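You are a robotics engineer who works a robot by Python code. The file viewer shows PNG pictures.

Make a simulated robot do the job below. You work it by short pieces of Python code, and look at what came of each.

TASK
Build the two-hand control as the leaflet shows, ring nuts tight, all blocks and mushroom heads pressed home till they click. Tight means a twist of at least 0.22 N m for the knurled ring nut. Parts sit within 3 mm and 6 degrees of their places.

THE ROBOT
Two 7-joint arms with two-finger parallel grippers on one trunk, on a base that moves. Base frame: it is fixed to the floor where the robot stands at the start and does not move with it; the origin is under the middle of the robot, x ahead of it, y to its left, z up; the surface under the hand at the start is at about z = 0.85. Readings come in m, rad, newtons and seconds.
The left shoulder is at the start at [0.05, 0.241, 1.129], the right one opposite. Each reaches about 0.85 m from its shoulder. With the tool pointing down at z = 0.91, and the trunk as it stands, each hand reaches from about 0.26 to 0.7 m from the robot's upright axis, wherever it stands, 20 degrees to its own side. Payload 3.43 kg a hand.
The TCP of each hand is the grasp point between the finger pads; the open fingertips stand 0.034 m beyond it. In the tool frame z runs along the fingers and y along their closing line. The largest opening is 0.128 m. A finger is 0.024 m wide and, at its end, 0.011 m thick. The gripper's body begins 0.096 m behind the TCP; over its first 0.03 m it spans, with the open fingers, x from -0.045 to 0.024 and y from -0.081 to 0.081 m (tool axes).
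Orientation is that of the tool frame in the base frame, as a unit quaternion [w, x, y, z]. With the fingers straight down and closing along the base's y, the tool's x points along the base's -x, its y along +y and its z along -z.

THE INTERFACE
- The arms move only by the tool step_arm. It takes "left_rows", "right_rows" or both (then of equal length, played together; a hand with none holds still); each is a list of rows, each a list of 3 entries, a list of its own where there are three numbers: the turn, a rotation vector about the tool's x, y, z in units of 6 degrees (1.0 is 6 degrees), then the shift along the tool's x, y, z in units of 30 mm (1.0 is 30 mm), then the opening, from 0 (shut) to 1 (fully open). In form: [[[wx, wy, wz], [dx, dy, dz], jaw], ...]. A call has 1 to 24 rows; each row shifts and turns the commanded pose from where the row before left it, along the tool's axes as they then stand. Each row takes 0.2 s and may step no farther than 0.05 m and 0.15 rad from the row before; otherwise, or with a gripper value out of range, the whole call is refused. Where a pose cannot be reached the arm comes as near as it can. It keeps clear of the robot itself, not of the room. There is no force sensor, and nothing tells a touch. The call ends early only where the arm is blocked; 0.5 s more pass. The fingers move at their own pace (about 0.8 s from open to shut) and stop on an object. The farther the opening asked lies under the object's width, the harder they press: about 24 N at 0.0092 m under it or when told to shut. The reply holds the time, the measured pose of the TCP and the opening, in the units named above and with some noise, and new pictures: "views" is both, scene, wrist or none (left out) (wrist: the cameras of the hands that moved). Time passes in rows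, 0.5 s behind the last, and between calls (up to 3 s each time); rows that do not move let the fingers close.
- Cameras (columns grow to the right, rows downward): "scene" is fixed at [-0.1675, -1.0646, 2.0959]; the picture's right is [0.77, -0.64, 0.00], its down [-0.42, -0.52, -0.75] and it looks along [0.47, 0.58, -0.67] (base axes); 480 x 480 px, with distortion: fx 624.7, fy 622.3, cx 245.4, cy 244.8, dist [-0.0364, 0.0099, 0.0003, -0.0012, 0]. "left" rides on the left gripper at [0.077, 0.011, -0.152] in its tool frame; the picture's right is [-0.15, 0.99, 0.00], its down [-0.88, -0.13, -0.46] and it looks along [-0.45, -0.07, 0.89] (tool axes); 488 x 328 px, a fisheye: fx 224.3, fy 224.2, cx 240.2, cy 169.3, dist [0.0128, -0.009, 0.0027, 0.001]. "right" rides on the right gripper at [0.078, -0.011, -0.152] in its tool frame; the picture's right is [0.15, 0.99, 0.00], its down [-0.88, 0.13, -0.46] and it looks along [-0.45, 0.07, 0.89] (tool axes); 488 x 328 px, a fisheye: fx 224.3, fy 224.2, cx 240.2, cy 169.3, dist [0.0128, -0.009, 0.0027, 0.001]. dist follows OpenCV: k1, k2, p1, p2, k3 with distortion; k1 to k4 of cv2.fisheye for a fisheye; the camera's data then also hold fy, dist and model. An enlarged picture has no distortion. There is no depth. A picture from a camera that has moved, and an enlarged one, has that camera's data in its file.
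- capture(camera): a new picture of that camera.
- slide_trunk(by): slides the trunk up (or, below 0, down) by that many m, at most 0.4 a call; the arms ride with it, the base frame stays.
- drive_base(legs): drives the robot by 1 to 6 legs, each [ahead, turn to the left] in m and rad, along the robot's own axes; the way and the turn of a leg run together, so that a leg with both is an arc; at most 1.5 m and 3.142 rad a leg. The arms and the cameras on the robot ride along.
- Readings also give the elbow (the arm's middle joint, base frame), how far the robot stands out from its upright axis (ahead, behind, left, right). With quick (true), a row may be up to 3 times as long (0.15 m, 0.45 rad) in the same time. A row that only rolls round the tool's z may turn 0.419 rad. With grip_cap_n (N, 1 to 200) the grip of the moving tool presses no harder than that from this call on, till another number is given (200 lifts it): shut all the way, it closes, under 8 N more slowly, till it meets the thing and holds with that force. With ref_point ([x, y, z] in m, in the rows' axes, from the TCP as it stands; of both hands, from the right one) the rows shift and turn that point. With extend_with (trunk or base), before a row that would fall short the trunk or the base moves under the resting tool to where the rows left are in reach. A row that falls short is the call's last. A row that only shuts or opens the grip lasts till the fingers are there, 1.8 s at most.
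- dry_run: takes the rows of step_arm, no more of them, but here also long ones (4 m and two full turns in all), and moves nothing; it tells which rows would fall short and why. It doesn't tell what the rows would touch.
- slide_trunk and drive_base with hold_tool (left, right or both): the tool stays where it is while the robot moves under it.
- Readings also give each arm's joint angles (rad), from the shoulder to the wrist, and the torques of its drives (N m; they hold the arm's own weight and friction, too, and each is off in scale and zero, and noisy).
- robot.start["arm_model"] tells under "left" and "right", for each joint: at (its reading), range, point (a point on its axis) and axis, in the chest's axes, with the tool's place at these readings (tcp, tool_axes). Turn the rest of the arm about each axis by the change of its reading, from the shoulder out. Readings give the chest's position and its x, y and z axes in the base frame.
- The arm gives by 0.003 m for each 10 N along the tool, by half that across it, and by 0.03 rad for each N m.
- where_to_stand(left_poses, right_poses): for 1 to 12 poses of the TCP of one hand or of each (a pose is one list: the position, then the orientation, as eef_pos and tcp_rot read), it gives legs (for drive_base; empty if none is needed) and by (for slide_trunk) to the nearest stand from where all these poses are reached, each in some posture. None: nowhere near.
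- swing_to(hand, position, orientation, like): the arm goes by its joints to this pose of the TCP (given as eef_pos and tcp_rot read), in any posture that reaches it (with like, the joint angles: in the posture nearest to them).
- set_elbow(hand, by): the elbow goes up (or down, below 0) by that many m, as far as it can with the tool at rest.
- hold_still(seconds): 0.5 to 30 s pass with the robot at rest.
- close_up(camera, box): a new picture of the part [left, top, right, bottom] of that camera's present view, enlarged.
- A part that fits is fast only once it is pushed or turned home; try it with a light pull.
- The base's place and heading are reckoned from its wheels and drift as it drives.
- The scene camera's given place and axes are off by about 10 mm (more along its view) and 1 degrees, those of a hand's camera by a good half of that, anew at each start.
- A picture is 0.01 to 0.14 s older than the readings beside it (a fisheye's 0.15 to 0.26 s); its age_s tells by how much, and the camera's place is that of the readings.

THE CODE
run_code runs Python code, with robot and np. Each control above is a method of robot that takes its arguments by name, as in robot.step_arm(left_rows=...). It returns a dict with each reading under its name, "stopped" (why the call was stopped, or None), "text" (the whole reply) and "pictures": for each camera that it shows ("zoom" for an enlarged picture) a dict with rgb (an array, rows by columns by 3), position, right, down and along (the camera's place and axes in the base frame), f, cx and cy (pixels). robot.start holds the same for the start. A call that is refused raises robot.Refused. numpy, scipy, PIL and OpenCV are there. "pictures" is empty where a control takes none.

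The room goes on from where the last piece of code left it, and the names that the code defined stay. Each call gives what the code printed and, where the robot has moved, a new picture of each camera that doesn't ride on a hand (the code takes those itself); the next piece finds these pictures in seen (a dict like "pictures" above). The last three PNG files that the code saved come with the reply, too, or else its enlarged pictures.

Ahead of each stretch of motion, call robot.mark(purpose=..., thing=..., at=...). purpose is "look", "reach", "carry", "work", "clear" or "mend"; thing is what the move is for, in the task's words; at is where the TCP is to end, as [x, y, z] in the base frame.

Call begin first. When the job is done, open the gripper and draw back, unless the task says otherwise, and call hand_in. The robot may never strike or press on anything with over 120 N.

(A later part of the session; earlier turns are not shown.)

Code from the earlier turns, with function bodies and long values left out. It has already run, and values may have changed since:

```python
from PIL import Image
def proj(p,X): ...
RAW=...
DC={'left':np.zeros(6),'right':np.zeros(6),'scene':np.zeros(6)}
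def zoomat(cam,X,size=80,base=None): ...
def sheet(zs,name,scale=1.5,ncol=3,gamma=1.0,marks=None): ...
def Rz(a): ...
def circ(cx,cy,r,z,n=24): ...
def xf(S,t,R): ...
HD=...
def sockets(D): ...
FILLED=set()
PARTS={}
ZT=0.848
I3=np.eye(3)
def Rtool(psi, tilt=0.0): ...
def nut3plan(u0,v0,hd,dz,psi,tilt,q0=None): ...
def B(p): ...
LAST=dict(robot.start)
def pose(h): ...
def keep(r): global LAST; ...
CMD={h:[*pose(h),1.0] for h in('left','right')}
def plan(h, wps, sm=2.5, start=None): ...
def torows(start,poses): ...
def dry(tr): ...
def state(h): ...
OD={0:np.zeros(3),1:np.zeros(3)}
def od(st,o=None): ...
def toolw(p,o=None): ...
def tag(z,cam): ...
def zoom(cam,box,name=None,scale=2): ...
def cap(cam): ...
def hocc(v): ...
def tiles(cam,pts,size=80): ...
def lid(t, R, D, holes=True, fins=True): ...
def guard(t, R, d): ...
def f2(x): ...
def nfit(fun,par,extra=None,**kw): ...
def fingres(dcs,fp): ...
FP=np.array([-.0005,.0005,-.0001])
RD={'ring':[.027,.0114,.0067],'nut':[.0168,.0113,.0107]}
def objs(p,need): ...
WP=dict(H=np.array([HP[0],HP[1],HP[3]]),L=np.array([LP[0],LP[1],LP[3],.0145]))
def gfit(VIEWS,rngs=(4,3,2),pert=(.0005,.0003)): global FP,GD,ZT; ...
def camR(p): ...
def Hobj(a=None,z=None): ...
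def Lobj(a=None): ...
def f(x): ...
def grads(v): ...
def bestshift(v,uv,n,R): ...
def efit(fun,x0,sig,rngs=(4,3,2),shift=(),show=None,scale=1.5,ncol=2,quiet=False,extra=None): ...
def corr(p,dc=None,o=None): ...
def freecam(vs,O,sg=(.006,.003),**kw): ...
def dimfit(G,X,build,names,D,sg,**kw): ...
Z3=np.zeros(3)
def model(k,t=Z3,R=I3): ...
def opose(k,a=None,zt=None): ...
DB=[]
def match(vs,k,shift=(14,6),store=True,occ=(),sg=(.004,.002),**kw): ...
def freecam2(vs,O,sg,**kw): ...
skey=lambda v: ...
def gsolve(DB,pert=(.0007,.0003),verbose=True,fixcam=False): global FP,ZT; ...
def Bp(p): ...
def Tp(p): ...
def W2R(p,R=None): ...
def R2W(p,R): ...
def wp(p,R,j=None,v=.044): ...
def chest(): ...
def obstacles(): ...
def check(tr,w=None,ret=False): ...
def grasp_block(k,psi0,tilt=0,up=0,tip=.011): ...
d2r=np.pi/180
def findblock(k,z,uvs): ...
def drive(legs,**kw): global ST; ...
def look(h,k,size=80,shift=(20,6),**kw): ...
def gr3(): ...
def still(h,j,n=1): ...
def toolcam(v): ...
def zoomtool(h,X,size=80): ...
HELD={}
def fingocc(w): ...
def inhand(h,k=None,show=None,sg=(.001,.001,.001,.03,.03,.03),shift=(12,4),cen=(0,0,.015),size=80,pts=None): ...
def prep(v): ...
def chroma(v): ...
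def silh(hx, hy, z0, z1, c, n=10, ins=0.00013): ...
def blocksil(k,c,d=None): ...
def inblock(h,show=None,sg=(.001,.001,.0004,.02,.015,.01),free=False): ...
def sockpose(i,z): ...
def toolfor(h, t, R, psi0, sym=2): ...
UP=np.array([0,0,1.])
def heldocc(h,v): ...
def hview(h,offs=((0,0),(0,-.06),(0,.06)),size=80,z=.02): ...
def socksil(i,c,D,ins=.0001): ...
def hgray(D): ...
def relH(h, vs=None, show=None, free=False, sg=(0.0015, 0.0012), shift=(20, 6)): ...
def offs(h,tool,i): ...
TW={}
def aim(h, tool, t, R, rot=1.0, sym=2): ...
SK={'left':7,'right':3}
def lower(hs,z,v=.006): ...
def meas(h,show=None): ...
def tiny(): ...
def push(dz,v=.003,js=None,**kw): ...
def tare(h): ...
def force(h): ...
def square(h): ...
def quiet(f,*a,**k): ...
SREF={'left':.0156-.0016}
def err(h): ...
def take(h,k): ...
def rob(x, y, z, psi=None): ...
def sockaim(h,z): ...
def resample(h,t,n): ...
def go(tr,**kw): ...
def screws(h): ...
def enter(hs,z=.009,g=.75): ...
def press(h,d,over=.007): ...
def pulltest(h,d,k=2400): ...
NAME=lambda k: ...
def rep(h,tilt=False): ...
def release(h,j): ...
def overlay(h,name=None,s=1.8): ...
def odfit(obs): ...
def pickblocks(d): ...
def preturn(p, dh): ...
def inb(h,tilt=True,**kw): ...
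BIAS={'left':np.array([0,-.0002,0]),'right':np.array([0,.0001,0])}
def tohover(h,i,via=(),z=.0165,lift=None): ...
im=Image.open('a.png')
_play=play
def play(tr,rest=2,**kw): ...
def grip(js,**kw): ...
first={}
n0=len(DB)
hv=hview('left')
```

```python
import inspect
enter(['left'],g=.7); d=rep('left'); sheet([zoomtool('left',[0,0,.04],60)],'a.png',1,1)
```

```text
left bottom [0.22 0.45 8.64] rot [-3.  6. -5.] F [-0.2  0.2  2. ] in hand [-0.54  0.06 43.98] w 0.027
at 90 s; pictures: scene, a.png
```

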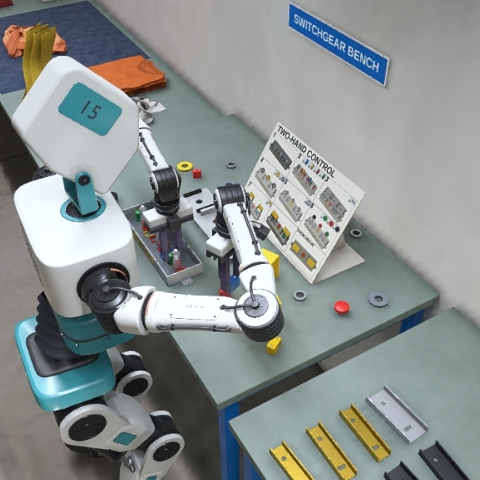

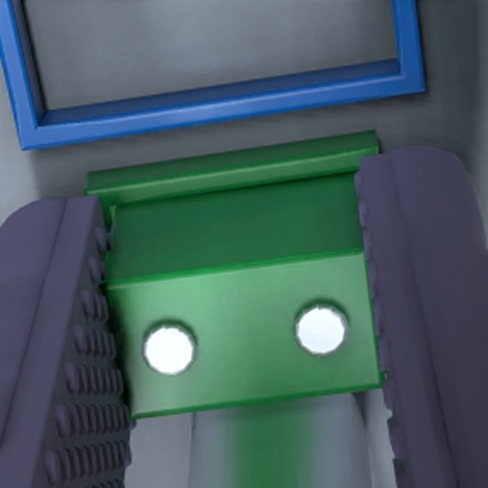

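```python
def pulltest(h,d,k=2600,pull=.0022):
    F=force(h)[2]; push({h:max(0,(F-1.5))/k+.0003},v=.005); d1=rep(h); z0=HELD[h][1][2]
    grip({h:0},grip_cap_n=1); push({h:pull+max(0,force(h)[2]-1)/3000},v=.0015); d2=rep(h)
    print('block rose mm',round((d2[2]-d1[2])*1e3,2),'fingers slid mm',round((HELD[h][1][2]-z0)*1e3,2)); return d2[2]-d1[2],HELD[h][1][2]-z0
d=press('left',d)
if d[2]<.007: pulltest('left',d,3000)
tiny()
```

```text
left bottom [-0.    0.17  7.35] rot [-2.  2. -3.] F [-2.8  0.6 20.7] in hand [-0.52  0.05 43.93] w 0.027
at 91 s; pictures: scene, t.png
```

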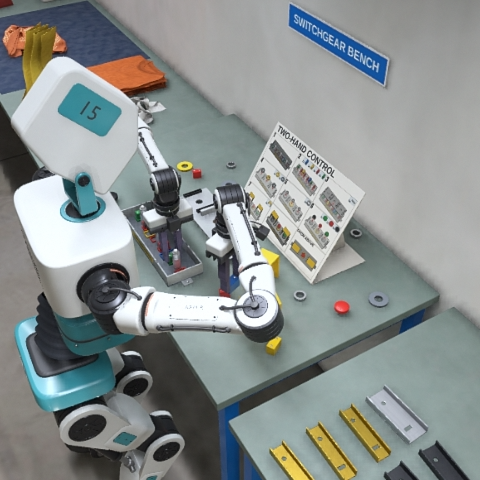

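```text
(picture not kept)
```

```python
def gsolve(DB,pert=(.0012,.0005),verbose=False,fixcam=False):
    global ZT,FP
    par={c:(DC[c],[0 if fixcam else .008]*6) for c in DC}; par.update(zt=([ZT],[0 if fixcam else .003]),fp=(FP,[0 if fixcam else s for s in(.0003,.0004,.0001)]))
    for d in DB:
        k=d['k']; a=WP[k] if k in WP else PARTS[k]; par[k]=(a,[.005,.005,.05,.003][:len(a)]); v=d['v']; d['key']=skey(v); d['od']='od%d'%v.get('st',0) if v['cam']!='scene' else 'od0'
        if d['od']!='od0': par[d['od']]=(OD[v['st']],[.005,.005,.02])
        if v['cam']!='scene': par[d['key']]=(np.zeros(6),[pert[0]]*3+[pert[1]]*3)
    ks=list(par); ix=np.cumsum([0]+[len(par[k][0]) for k in ks]); sl={k:slice(ix[i],ix[i+1]) for i,k in enumerate(ks)}
    x0=np.concatenate([par[k][0] for k in ks]); sg=np.concatenate([par[k][1] for k in ks]); x=x0.copy()
    if not fixcam: x0[sl['fp']]=[-.0004,.0009,-.0002]; x0[:18]=0
    def blk(d,x):
        g=lambda k,df:x[sl[k]] if k in sl else df
        v=d['v']; c=corr(v,g(v['cam'],0)+g(d['key'],0),g(d['od'],Z3)); t,R=opose(d['k'],x[sl[d['k']]],x[sl['zt']][0])
        return ((proj(c,d['X']@R.T+t)-d['q'])*d['n']).sum(1)/(0.5*max(1,np.sqrt(len(d['X'])/40))*(1 if d['k'] in('H','L') else 2))
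    blocks=[(lambda x,d=d:blk(d,x),[k for k in(d['v']['cam'],d['key'],d['od'],d['k'],'zt') if k in sl]) for d in DB]
    blocks.append((lambda x:fingres({c:x[sl[c]] for c in DC},x[sl['fp']]),['left','right','fp']))
    fr=sg>0
    for it in range(4):
        A=np.diag(1/np.maximum(sg,1e-9)**2); b=-(x-x0)/np.maximum(sg,1e-9)**2; rs=[]
        for f,dep in blocks:
            r=f(x); id_=np.concatenate([np.arange(len(x))[sl[k]] for k in dep]); J=np.zeros((len(r),len(id_)))
            for j,i in enumerate(id_):
                if fr[i]: y=x.copy(); y[i]+=1e-6; J[:,j]=(f(y)-r)/1e-6
            w=1/(1+(r/2)**2) if it else np.ones(len(r)); A[np.ix_(id_,id_)]+=J.T@(J*w[:,None]); b[id_]-=J.T@(r*w); rs.append(np.sqrt(np.mean(r**2)))
        x[fr]+=np.linalg.solve(A[np.ix_(fr,fr)],b[fr])
    sd=np.zeros(len(x)); sd[fr]=np.sqrt(np.diag(np.linalg.inv(A[np.ix_(fr,fr)])))
    for k in ks:
        a=x[sl[k]].copy()
        if k in DC: DC[k]=a
        elif k=='zt': ZT=float(a[0])
        elif k=='fp': FP=a
        elif k[:2]=='od': OD[int(k[2:])]=a
        elif '(' not in k: (WP if k in WP else PARTS)[k]=a
        if verbose and (k in DC or k in('zt','fp','H') or k[:2]=='od'): print(k,(a*1e3).round(2),(sd[sl[k]]*1e3).round(2))
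        if verbose>1 and '(' in k: print(k[:5],(a*1e3).round(2))
    if verbose: print('rms',np.round(rs,1))
DB[:]=DB[:-3]
def matchH(h,vs=None):
    # close views of the housing into the calibration, by the outline fit
    vs=vs or hview(h); T_=quiet(relH,h,vs); t,R=opose('H'); n=len(vs)
    DB.extend([dict(v={a:b for a,b in v.items() if a not in('g','gx','gy','ho')},k='H',X=(X-t)@R,q=q,n=nn) for v,X,q,nn in efit.D if len(X)>8]); return T_
matchH('left'); gsolve(DB,verbose=2); d=rep('left')
zs=[zoomat('scene',Bp([0,v,.03]),45) for v in(-.085,-.02,.11)]; zs+=[zoomat('left',Bp([0,-.027,.03]),60),zoomat('left',Bp([0,-.088,.03]),60)]
mk=[proj(corr(z),[Bp([s*.008,sockets(HD)[i][0],.0335]) for s in(-1,1) for i in FILLED|{1}]) for z in zs]; sheet(zs,'a.png',1.1,3,marks=mk)
```

```text
left [-6.75  2.74  2.23  1.96  0.99  1.1 ] [0.56 0.62 0.6  0.15 0.15 0.53]
right [-10.13  -6.7   -1.7   -1.     8.08   3.65] [0.79 0.72 0.62 0.17 0.18 0.54]
scene [ 5.01  3.58  3.48 -1.18 -2.31 11.04] [0.36 0.73 0.66 1.23 0.82 0.94]
zt [851.13] [0.51]
fp [-0.34  1.29 -0.2 ] [0.05 0.17 0.1 ]
H [ 533.84  178.78 -162.49] [0.45 0.4  0.9 ]
left( [-0.86  0.91  0.21 -0.22 -0.06  0.47]
od1 [-0.37  4.78 11.31] [0.58 0.55 1.11]
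left( [-0.86  1.08 -0.43 -0.77  1.51 -0.86]
right [ 0.19  0.09 -0.89  1.01 -0.75 -0.06]
right [ 0.13  0.82  0.46  0.18  0.17 -0.59]
od2 [-0.32  4.33 13.82] [0.61 0.6  1.07]
right [-1.3   2.68  1.84 -0.05  0.63 -1.2 ]
left( [ 1.86 -0.68 -0.72  0.07 -0.79  0.82]
od3 [  1.74  -6.13 -16.78] [0.6  0.56 1.05]
left( [ 2.5  -1.97  0.78 -0.48  1.04 -0.51]
right [ 0.2  -2.08 -2.1  -0.31 -0.07  1.87]
od4 [-0.55 -1.11 -3.83] [0.58 0.53 1.12]
left( [-3.06  0.62 -0.36 -0.89 -1.32  0.14]
right [ 1.93 -0.81  0.63 -0.22 -0.98 -0.59]
left( [-0.34 -2.98  0.39 -0.02  0.3   0.25]
rms [0.3 0.2 0.2 0.2 0.2 0.3 0.5 0.4 0.5 0.3 0.4 0.5 0.4 0.5 0.6 0.4 0.3 0.3 0.4 0.5 0.5 0.3 0.5 0.3 0.3 0.4 0.6 0.6 0.5 0.3 0.4 0.3 0.4 0.2 0.6 0.3 0.2
 0.5 0.6 0.6 0.3 0.6 0.4 0.3 0.5 0.3 0.5 0.6 0.3 0.5 0.4 0.5 0.3 0.3 0.3 0.4 0.3 0.3 0.7 0.7 0.6 0.6 1.  0.7 0.4 0.7 0.6 0.6 0.5 0.4 0.5 0.7 0.5 0.5
 0.5 0.5 0.5]
left bottom [-0.    0.11  7.21] rot [-2.  2. -3.] F [-2.8  0.6 20.7] in hand [-0.63  0.11 45.1 ] w 0.027
at 91 s; pictures: a.png
```

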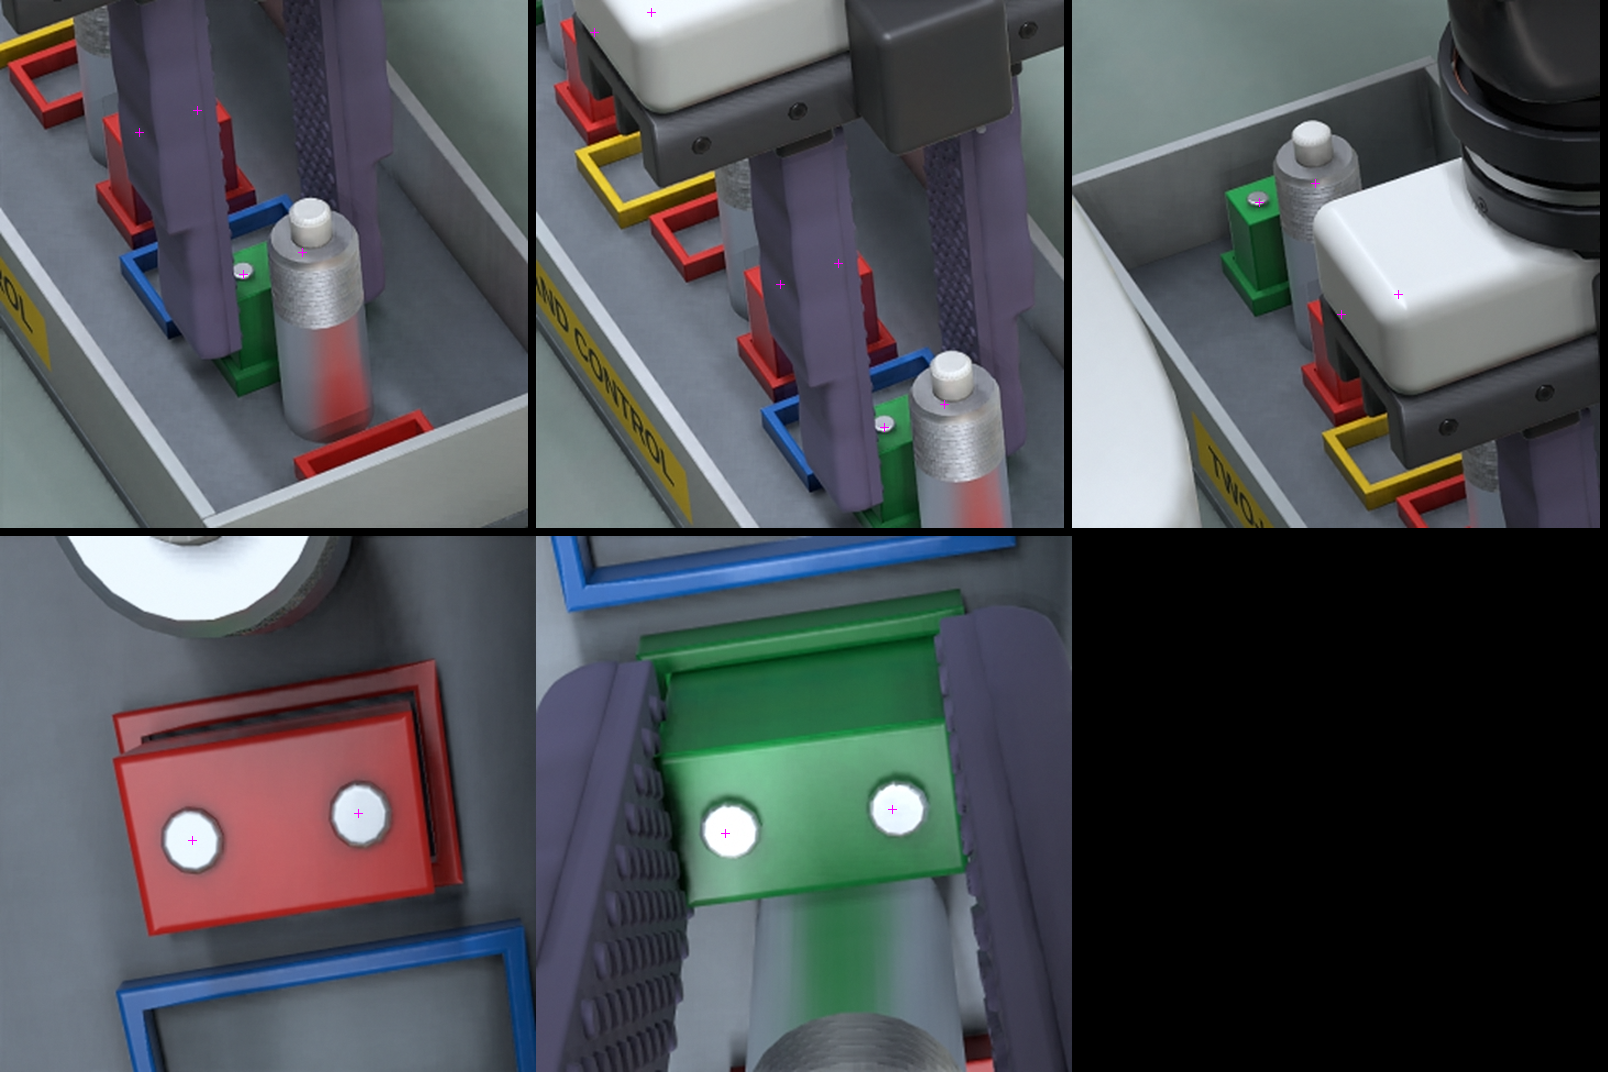

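```python
pulltest('left',d,3000); tiny()
```

```text
left bottom [0.   0.1  7.17] rot [-2.  3. -3.] F [-1.3 -2.   3.9] in hand [-0.62  0.12 45.09] w 0.027
left bottom [-0.04  0.13  7.32] rot [-0.  5. -6.] F [-3.2 -1.1  0.3] in hand [-1.46  0.08 45.5 ] w 0.028
block rose mm 0.15 fingers slid mm 0.41
at 94 s; pictures: scene, t.png
```

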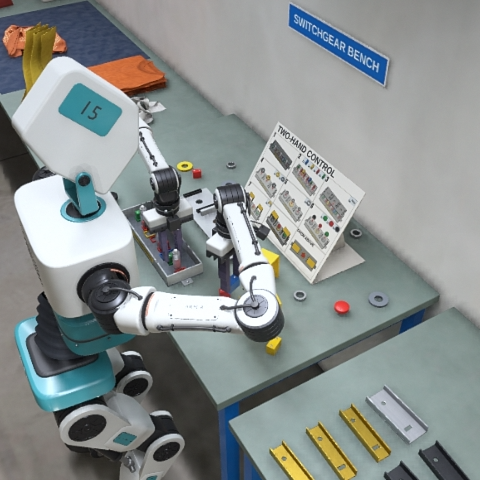

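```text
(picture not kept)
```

```python
push({'left':.0015},v=.0015); d=rep('left'); tiny()
```

```text
left bottom [-0.09  0.03  6.95] rot [ 0.  5. -6.] F [-2.8 -0.9 -2.4] in hand [-1.94  0.05 46.8 ] w 0.028
at 95 s; pictures: scene, t.png
```

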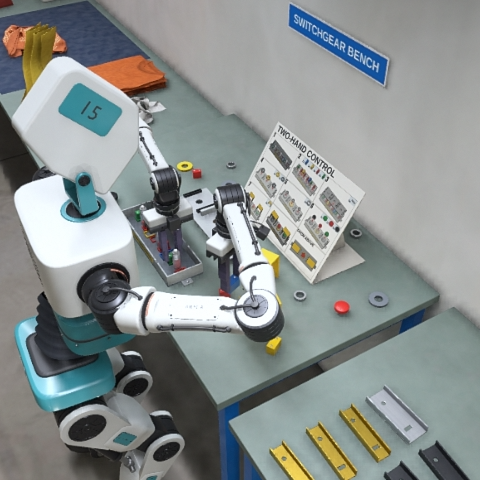

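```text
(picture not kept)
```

```python
release('left',.30)
pl,Rl=grasp_block('red4',-110*d2r,0,.035,.012); l0=R2W(*CMD['left'][:2])
inb('right')
tl=plan('left',[wp(l0[0]+UP*.10,None,None,.04),wp(pl+UP*.07,Rl,.4),wp(pl,Rl,.4,.03)]); trr=tohover('right',2)
tr={'left':tl,'right':still('right',0,4)+trr}; check(tr)
```

```text
fit 72:0.40/98%
right blue in hand mm [-0.36 -0.15 45.94] change [ 0.28 -0.    0.   -0.03 -7.55  0.76  0.    0.    0.    0.   -0.04  0.08] up [ 0.0002 -0.     -1.    ] x [ 0.0008 -1.      0.    ]
rows 18 near: {'left housing': '-0.015@0', 'right housing': '-0.017@17', 'right guard2': '0.038@0'}
left ik err 0.0000 q end [ 1.66  0.93 -1.6   1.03  1.59 -1.64 -1.78] q7 range -1.78 0.09
right ik err 0.0000 q end [ 1.73 -0.21 -1.63  1.57  1.72 -1.48  0.16] q7 range -0.64 0.16
every row is in reach
at 96 s; pictures: scene, 747_zoom.png, 748_zoom.png
```

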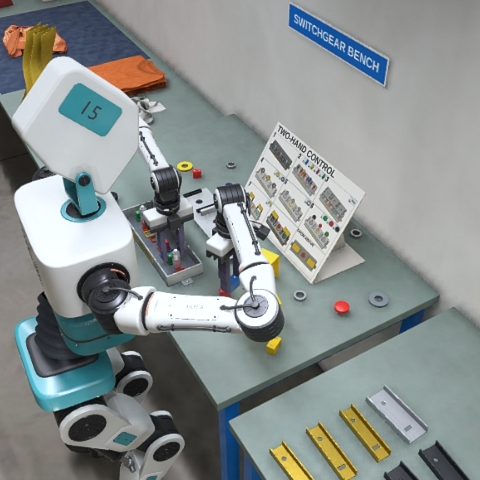

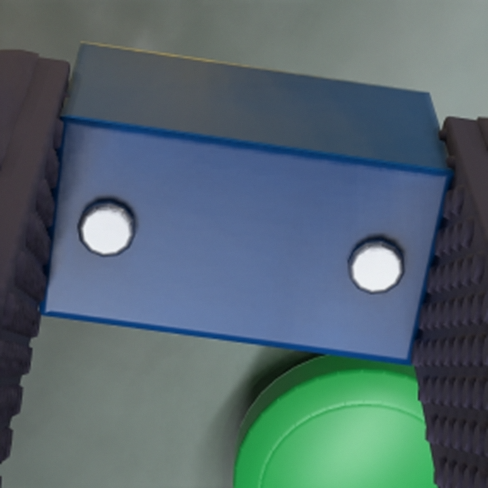

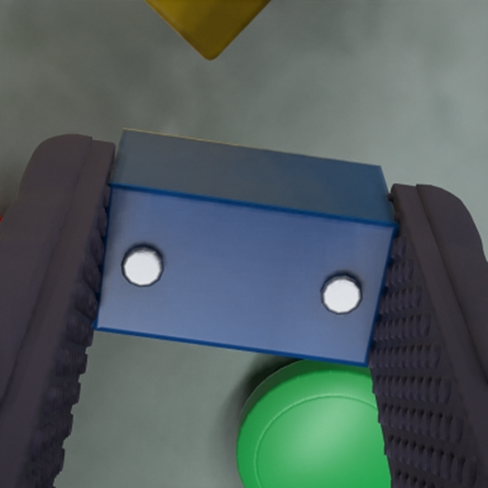

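```python
robot.mark(purpose='carry',thing='blue block',at=tohover.p.tolist())
go(tr,grip_cap_n=200); tare('right'); state('right'); matchH('right'); z=look('left','red4'); look('left','yring'); look('left','nut2'); gsolve(DB); d=rep('right',True); print(relH.x*1e3)
print(grasp_block('red4',-110*d2r,0,.035,.012)[0]-pl)
sheet([zoomtool('right',[0,0,.04],70),z],'a.png',1,2)
```

```text
right p [0.5252 0.121  0.9133] err mm [ 0.22 -1.69 -0.23] rot mrad [-1.2  0.7  3.6] w 0.039 q [ 1.71 -0.21 -1.63  1.57  1.71 -1.49  0.15] tau [11.21  1.84  6.37  0.07 -0.15  0.04  0.01]
left red4 fit 44:0.18/86%
left yring fit 53:0.11/98%
left nut2 fit 47:0.50/87%
right bottom [ 2.79 -0.89 16.01] rot [-1.  2.  1.] F [0. 0. 0.] in hand [-0.46 -0.2  46.22] w 0.039
[ 0.657   1.058  -2.0045  1.6632  0.3018 -0.5489  0.      0.      0.      0.    ]
[-0.     -0.0004 -0.0006]
at 100 s; pictures: scene, a.png
```

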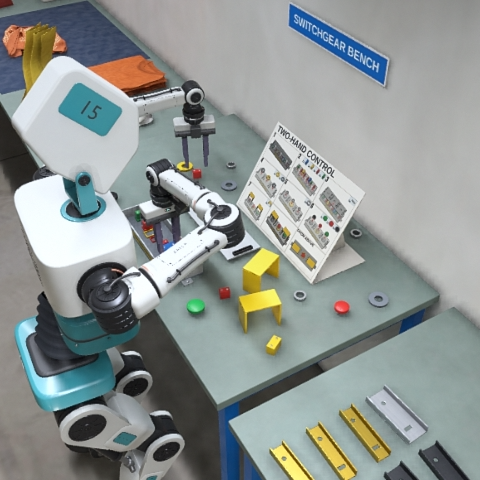

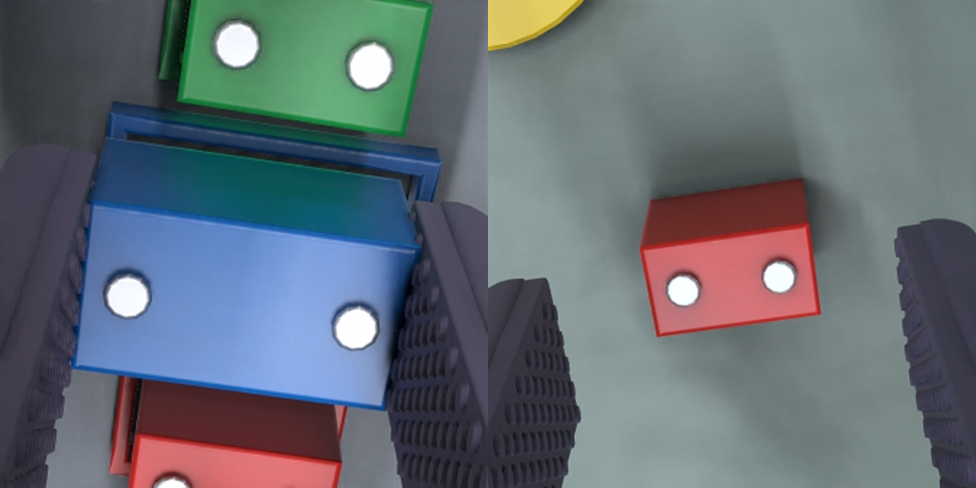

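```python
def nudge(h,z=.0142,g=.8):
    p,R=aim(h,TW[h],*sockaim(h,z),rot=(.5,.5,.7)); c=R2W(*CMD[h][:2])[0]; d=p-c; d[:2]*=g; return plan(h,[wp(c+d,R,None,.003)],sm=1)
def setin(h,d):
    if np.hypot(*(d[:2]-BIAS[h][:2]))>.0013:
        play({h:nudge(h)}); d=rep(h,True)
    enter([h],g=.7); d=rep(h); return d
d=setin('right',d)
pickblocks({'left':('red4',-110)})
sheet([zoomtool('right',[0,0,.04],70)],'a.png',1,1)
```

```text
right bottom [ 0.02 -0.38 12.86] rot [-3.  2.  0.] F [ 0.7  0.4 -1.5] in hand [-0.4  -0.2  46.23] w 0.039
right bottom [ 0.38  0.53 10.23] rot [-3.  2.  2.] F [-0.8 -0.9  0.1] in hand [-0.36 -0.2  46.12] w 0.039
screws z 17.294745752950785 diff 27.999688598051797 w 0.0271
at 105 s; pictures: scene, a.png
```

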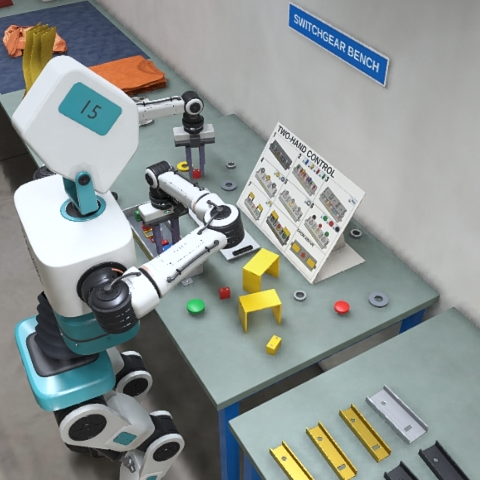

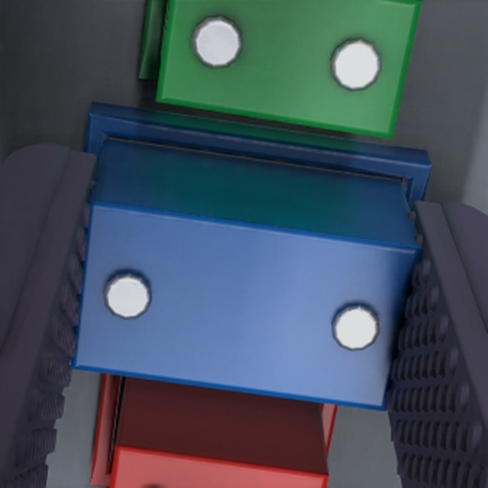

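```python
def pulltest(h,d,k=2600):
    F=force(h)[2]; push({h:max(0,(F-1.5))/k+.0005},v=.005); d1=rep(h); z0=HELD[h][1][2]
    grip({h:0},grip_cap_n=1); push({h:.0028+max(0,force(h)[2]-1)/2500},v=.0015); d2=rep(h)
    if HELD[h][1][2]-z0<.0009 and d2[2]-d1[2]<.001 and force(h)[2]>-2.5: push({h:.0013},v=.0015); d2=rep(h)
    print('block rose mm',round((d2[2]-d1[2])*1e3,2),'fingers slid mm',round((HELD[h][1][2]-z0)*1e3,2)); return d2[2]-d1[2],HELD[h][1][2]-z0
d=press('right',d,.008)
if d[2]<.0078: pulltest('right',d,2400)
tiny()
```

```text
right bottom [-0.11  0.02  6.7 ] rot [-2.  1.  1.] F [-1.  -5.2 23.2] in hand [-0.32 -0.21 46.04] w 0.039
right bottom [-0.1   0.02  6.78] rot [-3.  2.  1.] F [ 0.7 -2.8 -0.9] in hand [-0.31 -0.22 46.01] w 0.039
right bottom [-0.06 -0.13  6.75] rot [-6. -0.  0.] F [ 0.5 -0.2 -4.7] in hand [ 0.56 -0.22 47.5 ] w 0.0398
block rose mm -0.03 fingers slid mm 1.49
at 110 s; pictures: scene, t.png
```

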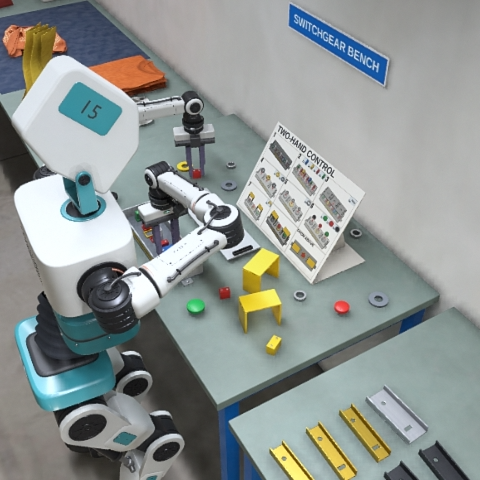

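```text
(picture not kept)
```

```python
release('right',.39); h='right'
r0=R2W(*CMD[h][:2]); dv=Rz(WP['H'][2])@[0,.0305,0]
robot.mark(purpose='work',thing='red block',at=(r0[0]+dv).tolist())
# the fingers stand outside the blocks' ends, so they can slide along the row
play({h:plan(h,[wp(r0[0]+dv*.5+UP*.002,None,.39,.012),wp(r0[0]+dv-UP*.0015,None,.39,.012)],sm=1.5)}); tare(h)
SK[h]=3; t,R=toolw(cap(h)); to,Ro=sockpose(3,.0065); HELD[h]=['red3',R.T@(to-t),R.T@Ro]; FILLED.discard(3)
grip({h:0},grip_cap_n=1); keep(robot.hold_still(seconds=.5)); SREF[h+'x']=-.0003; d1=rep(h); z0=HELD[h][1][2]
push({h:.003},v=.0015); d2=rep(h); print('rose',(d2-d1)*1e3,'slid',(HELD[h][1][2]-z0)*1e3)
sheet([zoomtool('right',[0,0,.04],70)],'a.png',1,1)
```

```text
right bottom [ 0.02 -0.35  8.62] rot [ 0. -1. -0.] F [0.1 0.3 0.5] in hand [ 0.5  -0.31 44.86] w 0.0278
right bottom [-0.41 -0.47 10.83] rot [ 0. -1. -0.] F [ 0.1  0.5 -0.8] in hand [ 0.31 -0.26 45.34] w 0.0278
rose [-0.4279 -0.123   2.21  ] slid 0.4830250553554405
at 117 s; pictures: scene, a.png
```

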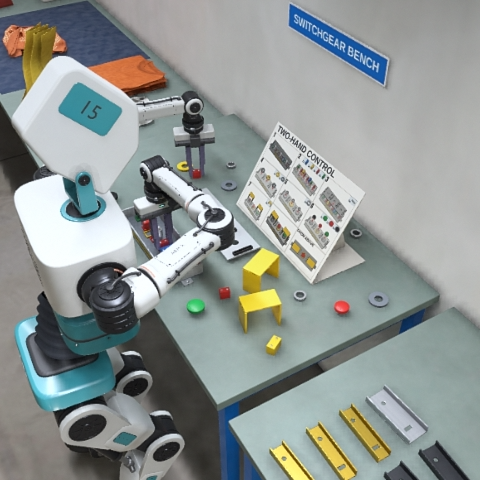

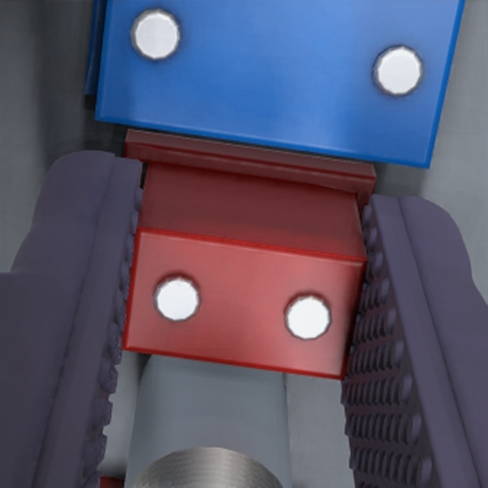

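```python
robot.mark(purpose='mend',thing='red block',at=(CMD[h][0]+UP*.004).tolist())
grip({h:0},grip_cap_n=200); push({h:.0048},v=.003); tare(h); d=rep(h,True)
d=setin(h,d)
if d[2]<.0115:
    d=press(h,d,.008)
    if d[2]<.0078: pulltest(h,d,2400)
tiny()
```

```text
right bottom [ 0.76 -0.05 15.22] rot [ 3. -1. -0.] F [0. 0. 0.] in hand [ 0.12 -0.22 45.61] w 0.0269
right bottom [ 0.13  0.25 11.39] rot [ 2. -2.  0.] F [0.1 0.1 0.8] in hand [ 0.3  -0.27 45.16] w 0.0269
right bottom [ 0.03 -0.03  7.32] rot [ 6. -2.  1.] F [-0.8 -0.1 19.5] in hand [ 0.36 -0.28 44.98] w 0.0269
right bottom [ 0.03 -0.03  7.32] rot [ 6. -1.  1.] F [-0.7  2.9  0.5] in hand [ 0.35 -0.28 45.  ] w 0.0269
right bottom [-0.01 -0.02  7.22] rot [ 4. -1.  0.] F [ 1.1  1.8 -3.1] in hand [-0.33 -0.27 46.15] w 0.028
block rose mm -0.1 fingers slid mm 1.15
at 124 s; pictures: scene, t.png
```

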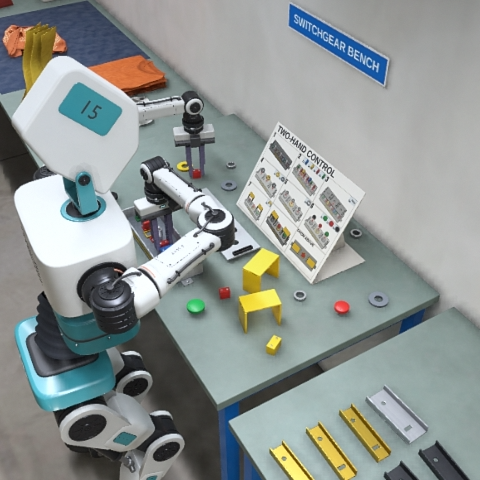

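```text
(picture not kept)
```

```python
release('right',.30)
pr,Rr=grasp_block('yellow',110*d2r,0,.035,.012); r0=R2W(*CMD['right'][:2]); quiet(inb,'left')
trr=plan('right',[wp(r0[0]+UP*.105,None,None,.04),wp(Bp([.02,-.3,.165]),Rr,.5),wp(pr+UP*.085,Rr,.5),wp(pr,Rr,.5,.03)])
tr={'left':tohover('left',4,lift=.085),'right':trr}; check(tr); tiny()
```

```text
rows 20 near: {'left housing': '-0.017@16', 'right housing': '-0.018@0', 'right guard2': '0.030@19'}
left ik err 0.0000 q end [ 1.68  1.11 -1.61  2.41  1.64 -1.57 -0.22] q7 range -1.77 -0.22
right ik err 0.0000 q end [ 1.38  1.13 -1.22  2.01  1.57 -1.76 -1.27] q7 range -1.27 0.15
right hand would fall short: row 3 (row 3: the arm would meet the robot's body; short by 0.03 m and 0.0 rad; another posture of the arm reaches the last pose; with extend_with the robot looks for a place from which the rows are in reach)
at 126 s; pictures: scene, t.png
```

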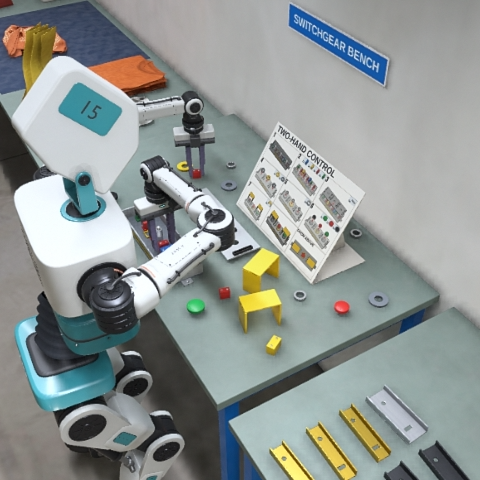

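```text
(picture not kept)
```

```python
pr,Rr=grasp_block('red1',70*d2r,0,.035,.012); ev=Rz(WP['H'][2])[:,1]; eu=Rz(WP['H'][2])[:,0]
trr=plan('right',[wp(r0[0]+UP*.025,None,.33,.03),wp(r0[0]+UP*.08-ev*.07,None,.4),wp(pr+UP*.05,Rr,.4),wp(pr,Rr,.4,.03)])
tr={'left':tohover('left',4,lift=.085),'right':trr}; check(tr)
for p,R,j in trr[:7]: print(Tp(R2W(p,R)[0])*1e3,round(j*128))
tiny()
```

```text
rows 17 near: {'left housing': '-0.017@16', 'right housing': '-0.019@0', 'right guard1': '0.014@11'}
left ik err 0.0000 q end [ 1.68  1.11 -1.61  2.41  1.64 -1.57 -0.22] q7 range -1.77 -0.22
right ik err 0.0000 q end [ 1.58  0.52 -1.47  1.99  1.63 -1.67  0.15] q7 range 0.15 0.22
every row is in reach
[ -2.2646 -26.1153  59.6333] 39
[ -2.2646 -34.2507  75.6504] 42
[ -2.2646 -55.0373 100.6077] 46
[  0.4901 -87.9556 121.3093] 49
[   8.6201 -124.8309  131.7256] 51
[  21.6579 -164.1266  132.8415] 51
[  35.6128 -203.8746  132.2196] 51
at 126 s; pictures: scene, t.png
```

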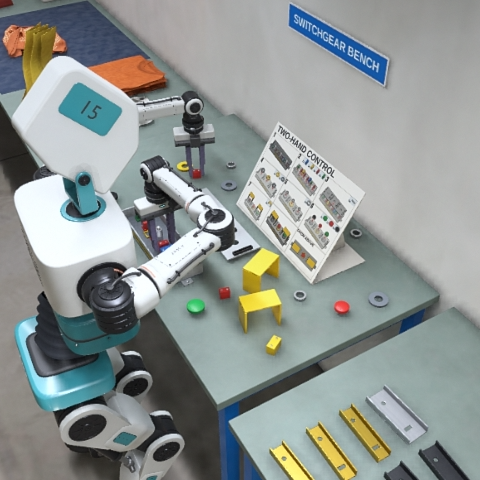

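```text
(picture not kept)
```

```python
trr=plan('right',[wp(r0[0]+UP*.035,None,.33,.03),wp(r0[0]+UP*.08-ev*.07,None,.36),wp(pr+UP*.045,Rr,.36),wp(pr,Rr,.36,.03)])
tr={'left':tohover('left',4,lift=.085),'right':trr}; t=dry(tr); print(t)
if 'every' in t:
    robot.mark(purpose='carry',thing='red block',at=tohover.p.tolist())
    go(tr,grip_cap_n=200); tare('left'); state('left'); matchH('left'); z=look('right','red1'); gsolve(DB); d=rep('left',True); print(relH.x*1e3)
    print(grasp_block('red1',70*d2r,0,.035,.012)[0]-pr)
    sheet([zoomtool('left',[0,0,.04],70),z],'a.png',1,2)
```

```text
every row is in reach
left p [0.5375 0.2053 0.9107] err mm [-1.23 -0.96 -1.84] rot mrad [-0.7  6.9 -2. ] w 0.0271 q [ 1.68  1.11 -1.61  2.42  1.65 -1.57 -0.22] tau [ 7.81 -0.02  4.75 -0.01 -0.06 -0.06 -0.08]
right red1 fit 41:0.23/95%
left bottom [ 0.27 -3.22 13.19] rot [ 2.  8. -4.] F [0. 0. 0.] in hand [-1.05  0.01 46.96] w 0.0271
[ 0.8071  0.803  -1.8992  0.388  -0.4747 -0.0635  0.      0.      0.      0.    ]
[ 0.  0. -0.]
at 130 s; pictures: scene, a.png
```

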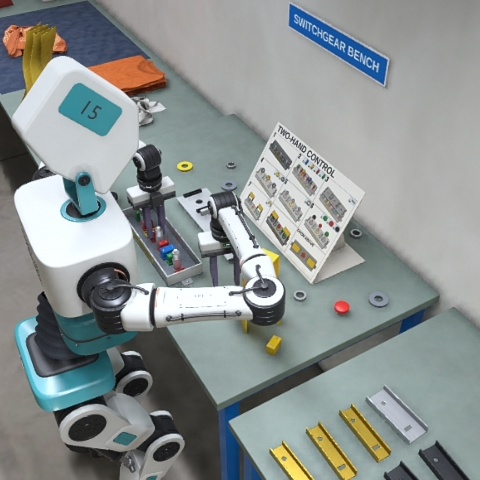

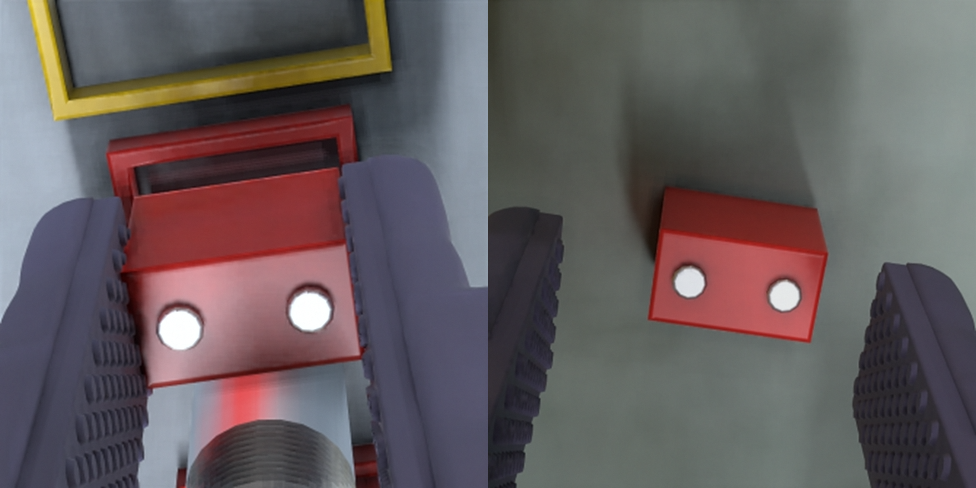

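```python
ZFIX={}
def inb(h,tilt=True,**kw):
    square(h); s=screws(h); k,t,R=HELD[h]; top=t+R@[0,0,.028]
    if ZFIX.get(h):
        c=toolcam(dict(RAW[h],cam=h))['position']; s=c+(s-c)*(ZFIX[h]-.028-c[2])/(s[2]-c[2])
    HELD[h][1]=t+[0 if tilt else s[0]-top[0]+SREF.get(h+'x',0),s[1]-top[1],s[2]-top[2]]
    if tilt:
        inblock(h,sg=(.001,.00002,.00002,.0005,.008,.003),**kw); k,t,R=HELD[h]; SREF[h+'x']=(t+R@[0,0,.028])[0]-s[0]
    SREF[h]=s[2]
_pull=pulltest
def pulltest(h,d,k=2600):
    ZFIX.pop(h,None); return _pull(h,d,k)
ZFIX['left']=.0457; d=rep('left',True)
d=setin('left',d)
pickblocks({'right':('red1',70)}); ZFIX['right']=HELD['right'][1][2]; t,R=toolw(cap('right')); print('fk',t[2]-ZT)
sheet([zoomtool('left',[0,0,.04],70)],'a.png',1,1)
```

```text
left bottom [ 0.42 -2.8  14.45] rot [-3.  8. -4.] F [0. 0. 0.] in hand [-0.64  0.15 45.7 ] w 0.0271
left bottom [ 0.34 -0.17 13.78] rot [ 1. -2.  3.] F [ 0.2  0.3 -1.4] in hand [-0.68  0.03 45.7 ] w 0.0271
left bottom [-0.42 -0.15 10.42] rot [-0. -2.  2.] F [ 0.7 -0.4  0.1] in hand [-0.91  0.1  45.7 ] w 0.0271
screws z 17.308929233429303 diff 27.999937532591314 w 0.027
fk 0.046215062812659524
at 134 s; pictures: scene, a.png
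```

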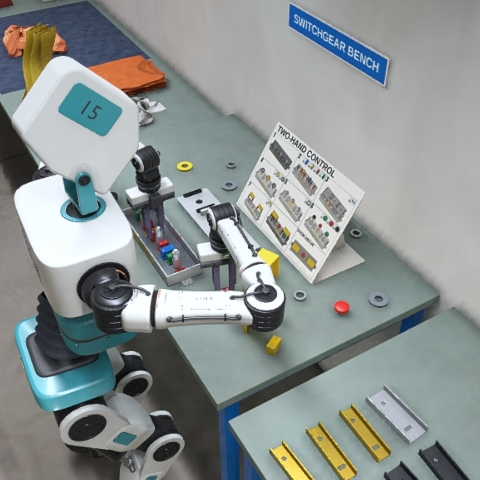

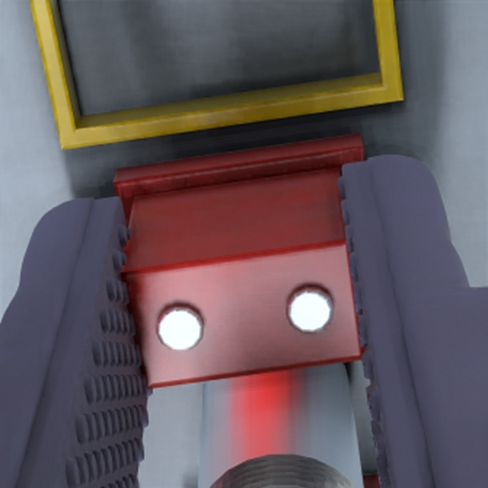

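```python
ZFIX['right']=.0457
d=press('left',d,.007)
if d[2]<.0078: pulltest('left',d,3200)
tiny()
```

```text
left bottom [ 0.24 -1.37  6.  ] rot [-1. -3.  3.] F [-2.2  2.5 17.8] in hand [-1.6   0.16 45.7 ] w 0.0271
left bottom [ 0.15 -1.16  5.82] rot [-3. -3.  2.] F [ 0.1 -3.   5.4] in hand [-1.38  0.1  45.86] w 0.0271
left bottom [ 0.01 -1.76  5.15] rot [-4.  1.  2.] F [ 3.4 -1.3 -4.5] in hand [-3.43  0.05 46.63] w 0.0281
block rose mm -0.67 fingers slid mm 0.78
at 139 s; pictures: scene, t.png
```

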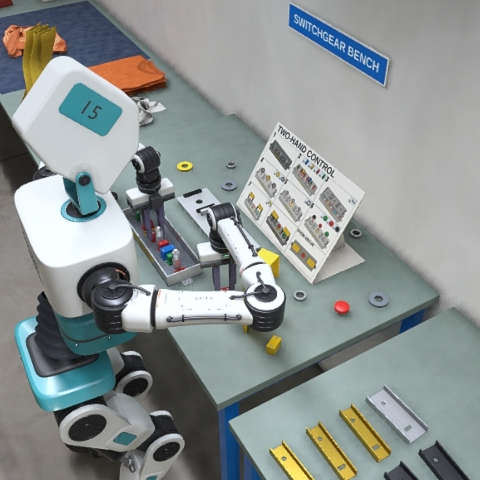

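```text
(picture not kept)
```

```python
release('left',.30)
def grasp_round(k,psi,up=0,tip=.0008,tilt=0):
    t=opose(k)[0]; R=Rtool(WP['H'][2]+psi*d2r,tilt); return t+UP*tip-R[:,2]*(.034+up),R
pl,Rl=grasp_round('yring',-70,.035); l0=R2W(*CMD['left'][:2]); quiet(inb,'right')
tr={'left':plan('left',[wp(l0[0]+UP*.09,None,None,.04),wp(pl+UP*.07,Rl,.6),wp(pl,Rl,.6,.03)]),'right':tohover('right',0,lift=.08)}; check(tr); tiny()
```

```text
rows 16 near: {'left housing': '-0.017@0', 'right housing': '-0.018@12', 'right guard1': '0.036@0'}
left ik err 0.0000 q end [ 1.63  0.97 -1.58  0.85  1.57 -1.62 -1.3 ] q7 range -1.3 -0.23
right ik err 0.0000 q end [ 1.59  0.07 -1.53  1.87  1.6  -1.6   0.19] q7 range 0.15 0.19
every row is in reach
at 140 s; pictures: scene, t.png
```

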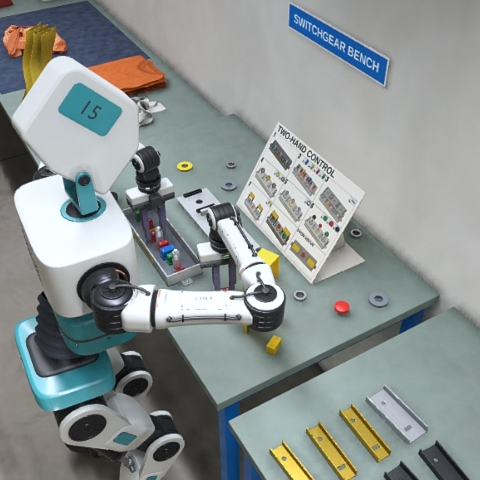

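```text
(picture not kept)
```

```python
robot.mark(purpose='carry',thing='red block',at=tohover.p.tolist())
go(tr,grip_cap_n=200); tare('right'); state('right'); matchH('right'); z=look('left','yring',100); look('left','nut2'); look('left','gring1'); gsolve(DB); d=rep('right',True); print(relH.x*1e3)
print(grasp_round('yring',-70,.035)[0]-pl)
d=setin('right',d)
sheet([zoomtool('right',[0,0,.04],70),z],'a.png',1,2)
```

```text
right p [0.5128 0.038  0.914 ] err mm [ 2.51 -1.34  2.26] rot mrad [-3.7  1.9 -6.6] w 0.027 q [ 1.6   0.07 -1.54  1.87  1.61 -1.6   0.19] tau [12.41  0.1   6.36 -0.2   0.    0.02 -0.03]
left yring fit 57:0.13/100%
left nut2 fit -
left gring1 fit -
right bottom [ 1.72 -1.01 17.03] rot [-3.  1. -6.] F [0. 0. 0.] in hand [-1.92 -0.14 45.7 ] w 0.027
[-1.6246  0.0995  0.5905 -0.6056 -1.044  -0.5953  0.      0.      0.      0.    ]
[-0.0002  0.      0.0002]
right bottom [-0.04  0.27 13.48] rot [-5.  1.  3.] F [0.1 0.2 0.3] in hand [-1.86 -0.14 45.7 ] w 0.027
right bottom [ 0.59 -0.16 10.03] rot [-4.  0.  4.] F [-0.6  0.9  0.9] in hand [-1.85 -0.14 45.7 ] w 0.027
at 146 s; pictures: scene, a.png
```

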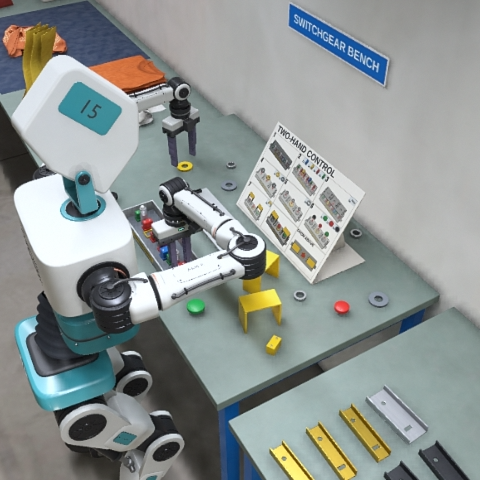

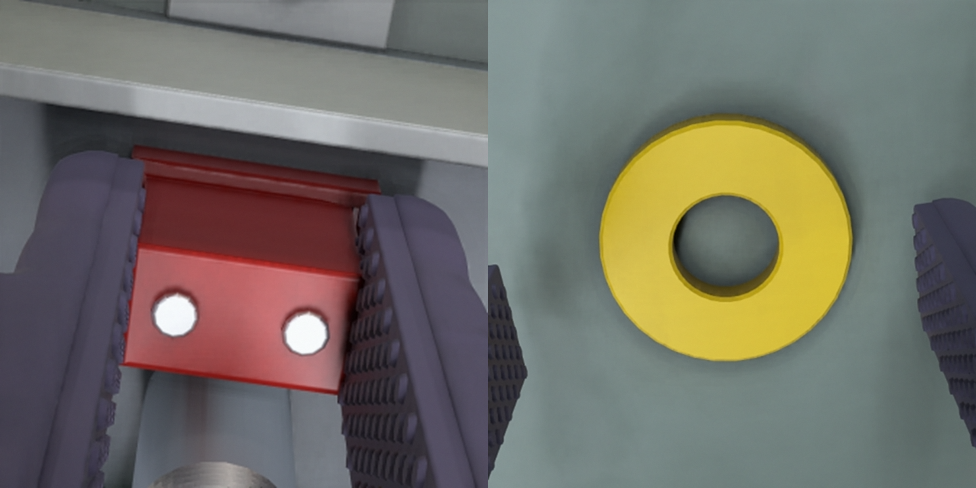

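```python
d=press('right',d,.0075)
if d[2]<.0078: pulltest('right',d,2700)
def ringsil(d,c,n=48,hole=True):
    # outline of a ring (ro,ri,h) seen from c in its frame; bevel b
    ro,ri,h=d[:3]; b=.0004; S=[]
    C=circ(0,0,ro,0,n); nr=C[:,:2]/ro; side=((c[:2]-C[:,:2])*nr).sum(1)>0; C[:,2]=np.where(side,b,h-b); S.append(C)
    if hole:
        C=circ(0,0,ri,0,n*2//3); nr=-C[:,:2]/ri; side=((c[:2]-C[:,:2])*nr).sum(1)>0; C[:,2]=np.where(side,b,h-b); S.append(C)
    return np.vstack(S)
def rdim(k): return RD['ring' if 'ring' in k else 'nut']
def rview(v,k): return chroma(v) if k=='yring' else v
def seeround(h,k,z=None,show=None,free=0,size=100):
    # place of a ring or nut lying on the bench, relative to the tool (returned in world, by the tool's reading)
    z=z or zoomat(h,opose(k)[0],size); v=rview(z,k); c=corr(v); t0=opose(k)[0]; cl=c['position']-t0; d0=np.array(rdim(k)); tw,Rw=toolw(z); fo=[('b',tw+Rw@a[1],Rw,np.array(a[3])+.0008) for a in fingocc(z['w'])]
    x=efit(lambda x:[(v,c,xf(ringsil(d0+x[3:],cl),t0+x[:3],I3),fo)],np.zeros(6),[.002,.002,.002,0,free*.0005,free*.0005],shift=(16,5),show=show); print(k,'seen at',(x*1e3).round(2)); return t0+x[:3]
RD['ring']=[.027,.0115,.0068]; t=seeround('left','yring',z,show='a.png',free=1); tiny()
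```

```text
right bottom [-0.05  0.6   5.38] rot [ 0. -3.  2.] F [ 0.1  0.1 18.7] in hand [-1.88 -0.16 45.7 ] w 0.027
right bottom [0.03 0.02 6.78] rot [ 0. -3.  2.] F [-0.1  0.2  3.1] in hand [-1.3  -0.24 44.3 ] w 0.027
right bottom [ 0.01 -0.04  7.02] rot [-1. -1.  3.] F [-0.1 -0.1 -4.2] in hand [-1.37 -0.23 45.54] w 0.0281
block rose mm 0.24 fingers slid mm 1.24
fit 76:0.16/94%
yring seen at [-0.96 -0.06  0.54  0.   -0.18 -0.02]
at 150 s; pictures: scene, a.png, t.png
```

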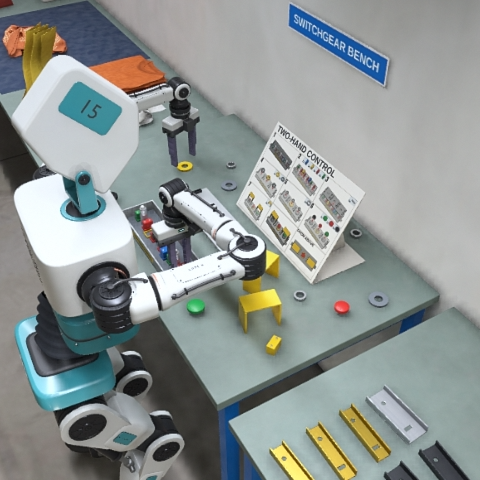

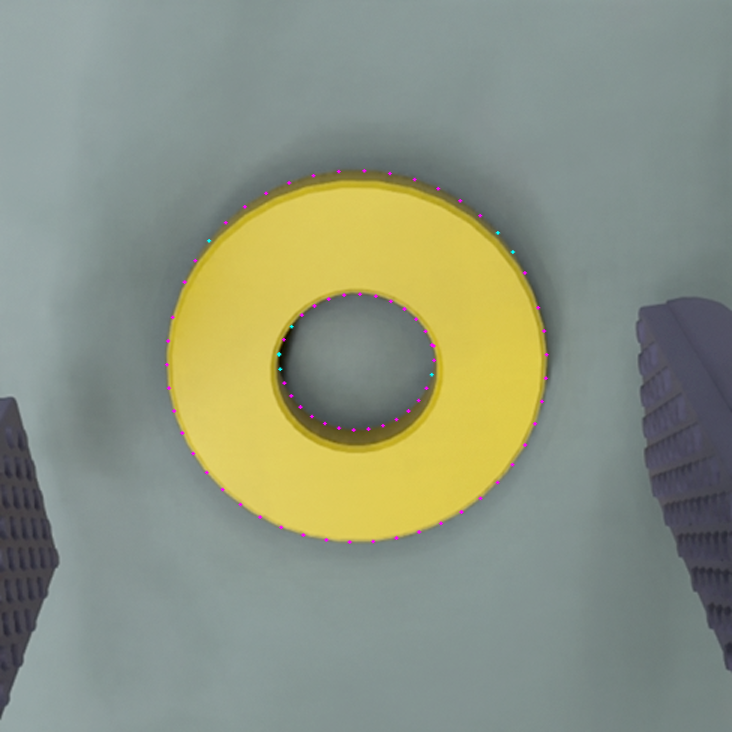

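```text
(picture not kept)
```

```python
release('right',.30); RD['ring']=[.027,.0115,.007]
pr,Rr=grasp_block('yellow',110*d2r,0,.035,.012); r0=R2W(*CMD['right'][:2]); tare('left')
trr=plan('right',[wp(r0[0]+UP*.10,None,None,.04),wp(Bp([.0,-.36,.16]),Rr,.5),wp(pr+UP*.075,Rr,.48),wp(pr,Rr,.48,.03)])
pl,Rl=grasp_round('yring',-70,0); pl[:2]=t[:2]; pl=pl-err('left')*.8+UP*.0005
tr={'right':trr,'left':plan('left',[wp(pl,Rl,.55,.01)])}; check(tr)
robot.mark(purpose='reach',thing='yellow block and yellow ring',at=pr.tolist())
go(tr,grip_cap_n=200); state('left'); print(force('left'),'tips above bench',(toolw(cap('left'))[0][2]-.034-ZT)*1e3)
z=look('right','yellow'); t=seeround('left','yring'); print((toolw(cap('left'))[0]-t)*1e3)
sheet([z,zoomtool('left',[0,0,.034],110),zoomat('scene',opose('yring')[0],40)],'a.png',1,3)
```

```text
rows 17 near: {'right housing': '-0.020@0', 'right guard2': '0.031@16'}
right ik err 0.0000 q end [ 1.4   1.13 -1.25  2.01  1.58 -1.75 -1.27] q7 range -1.27 0.2
left ik err 0.0000 q end [ 1.57  0.97 -1.6   0.85  1.59 -1.55 -1.3 ] q7 range -1.3 -1.29
every row is in reach
left p [0.8287 0.4707 0.8883] err mm [-1.56  0.35 -1.57] rot mrad [-1.9  0.8 -1. ] w 0.0706 q [ 1.58  0.99 -1.62  0.89  1.6  -1.54 -1.29] tau [13.01 -0.3   4.76  0.07 -0.05 -0.08 -0.07]
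[ 0.0998 -0.2153 -0.3672] tips above bench 3.6560874905834373
right yellow fit 46:0.24/86%
fit 78:0.28/93%
yring seen at [ 0.17 -0.6   0.06  0.    0.    0.  ]
[ 0.3582  0.7034 37.5989]
at 155 s; pictures: scene, a.png
```

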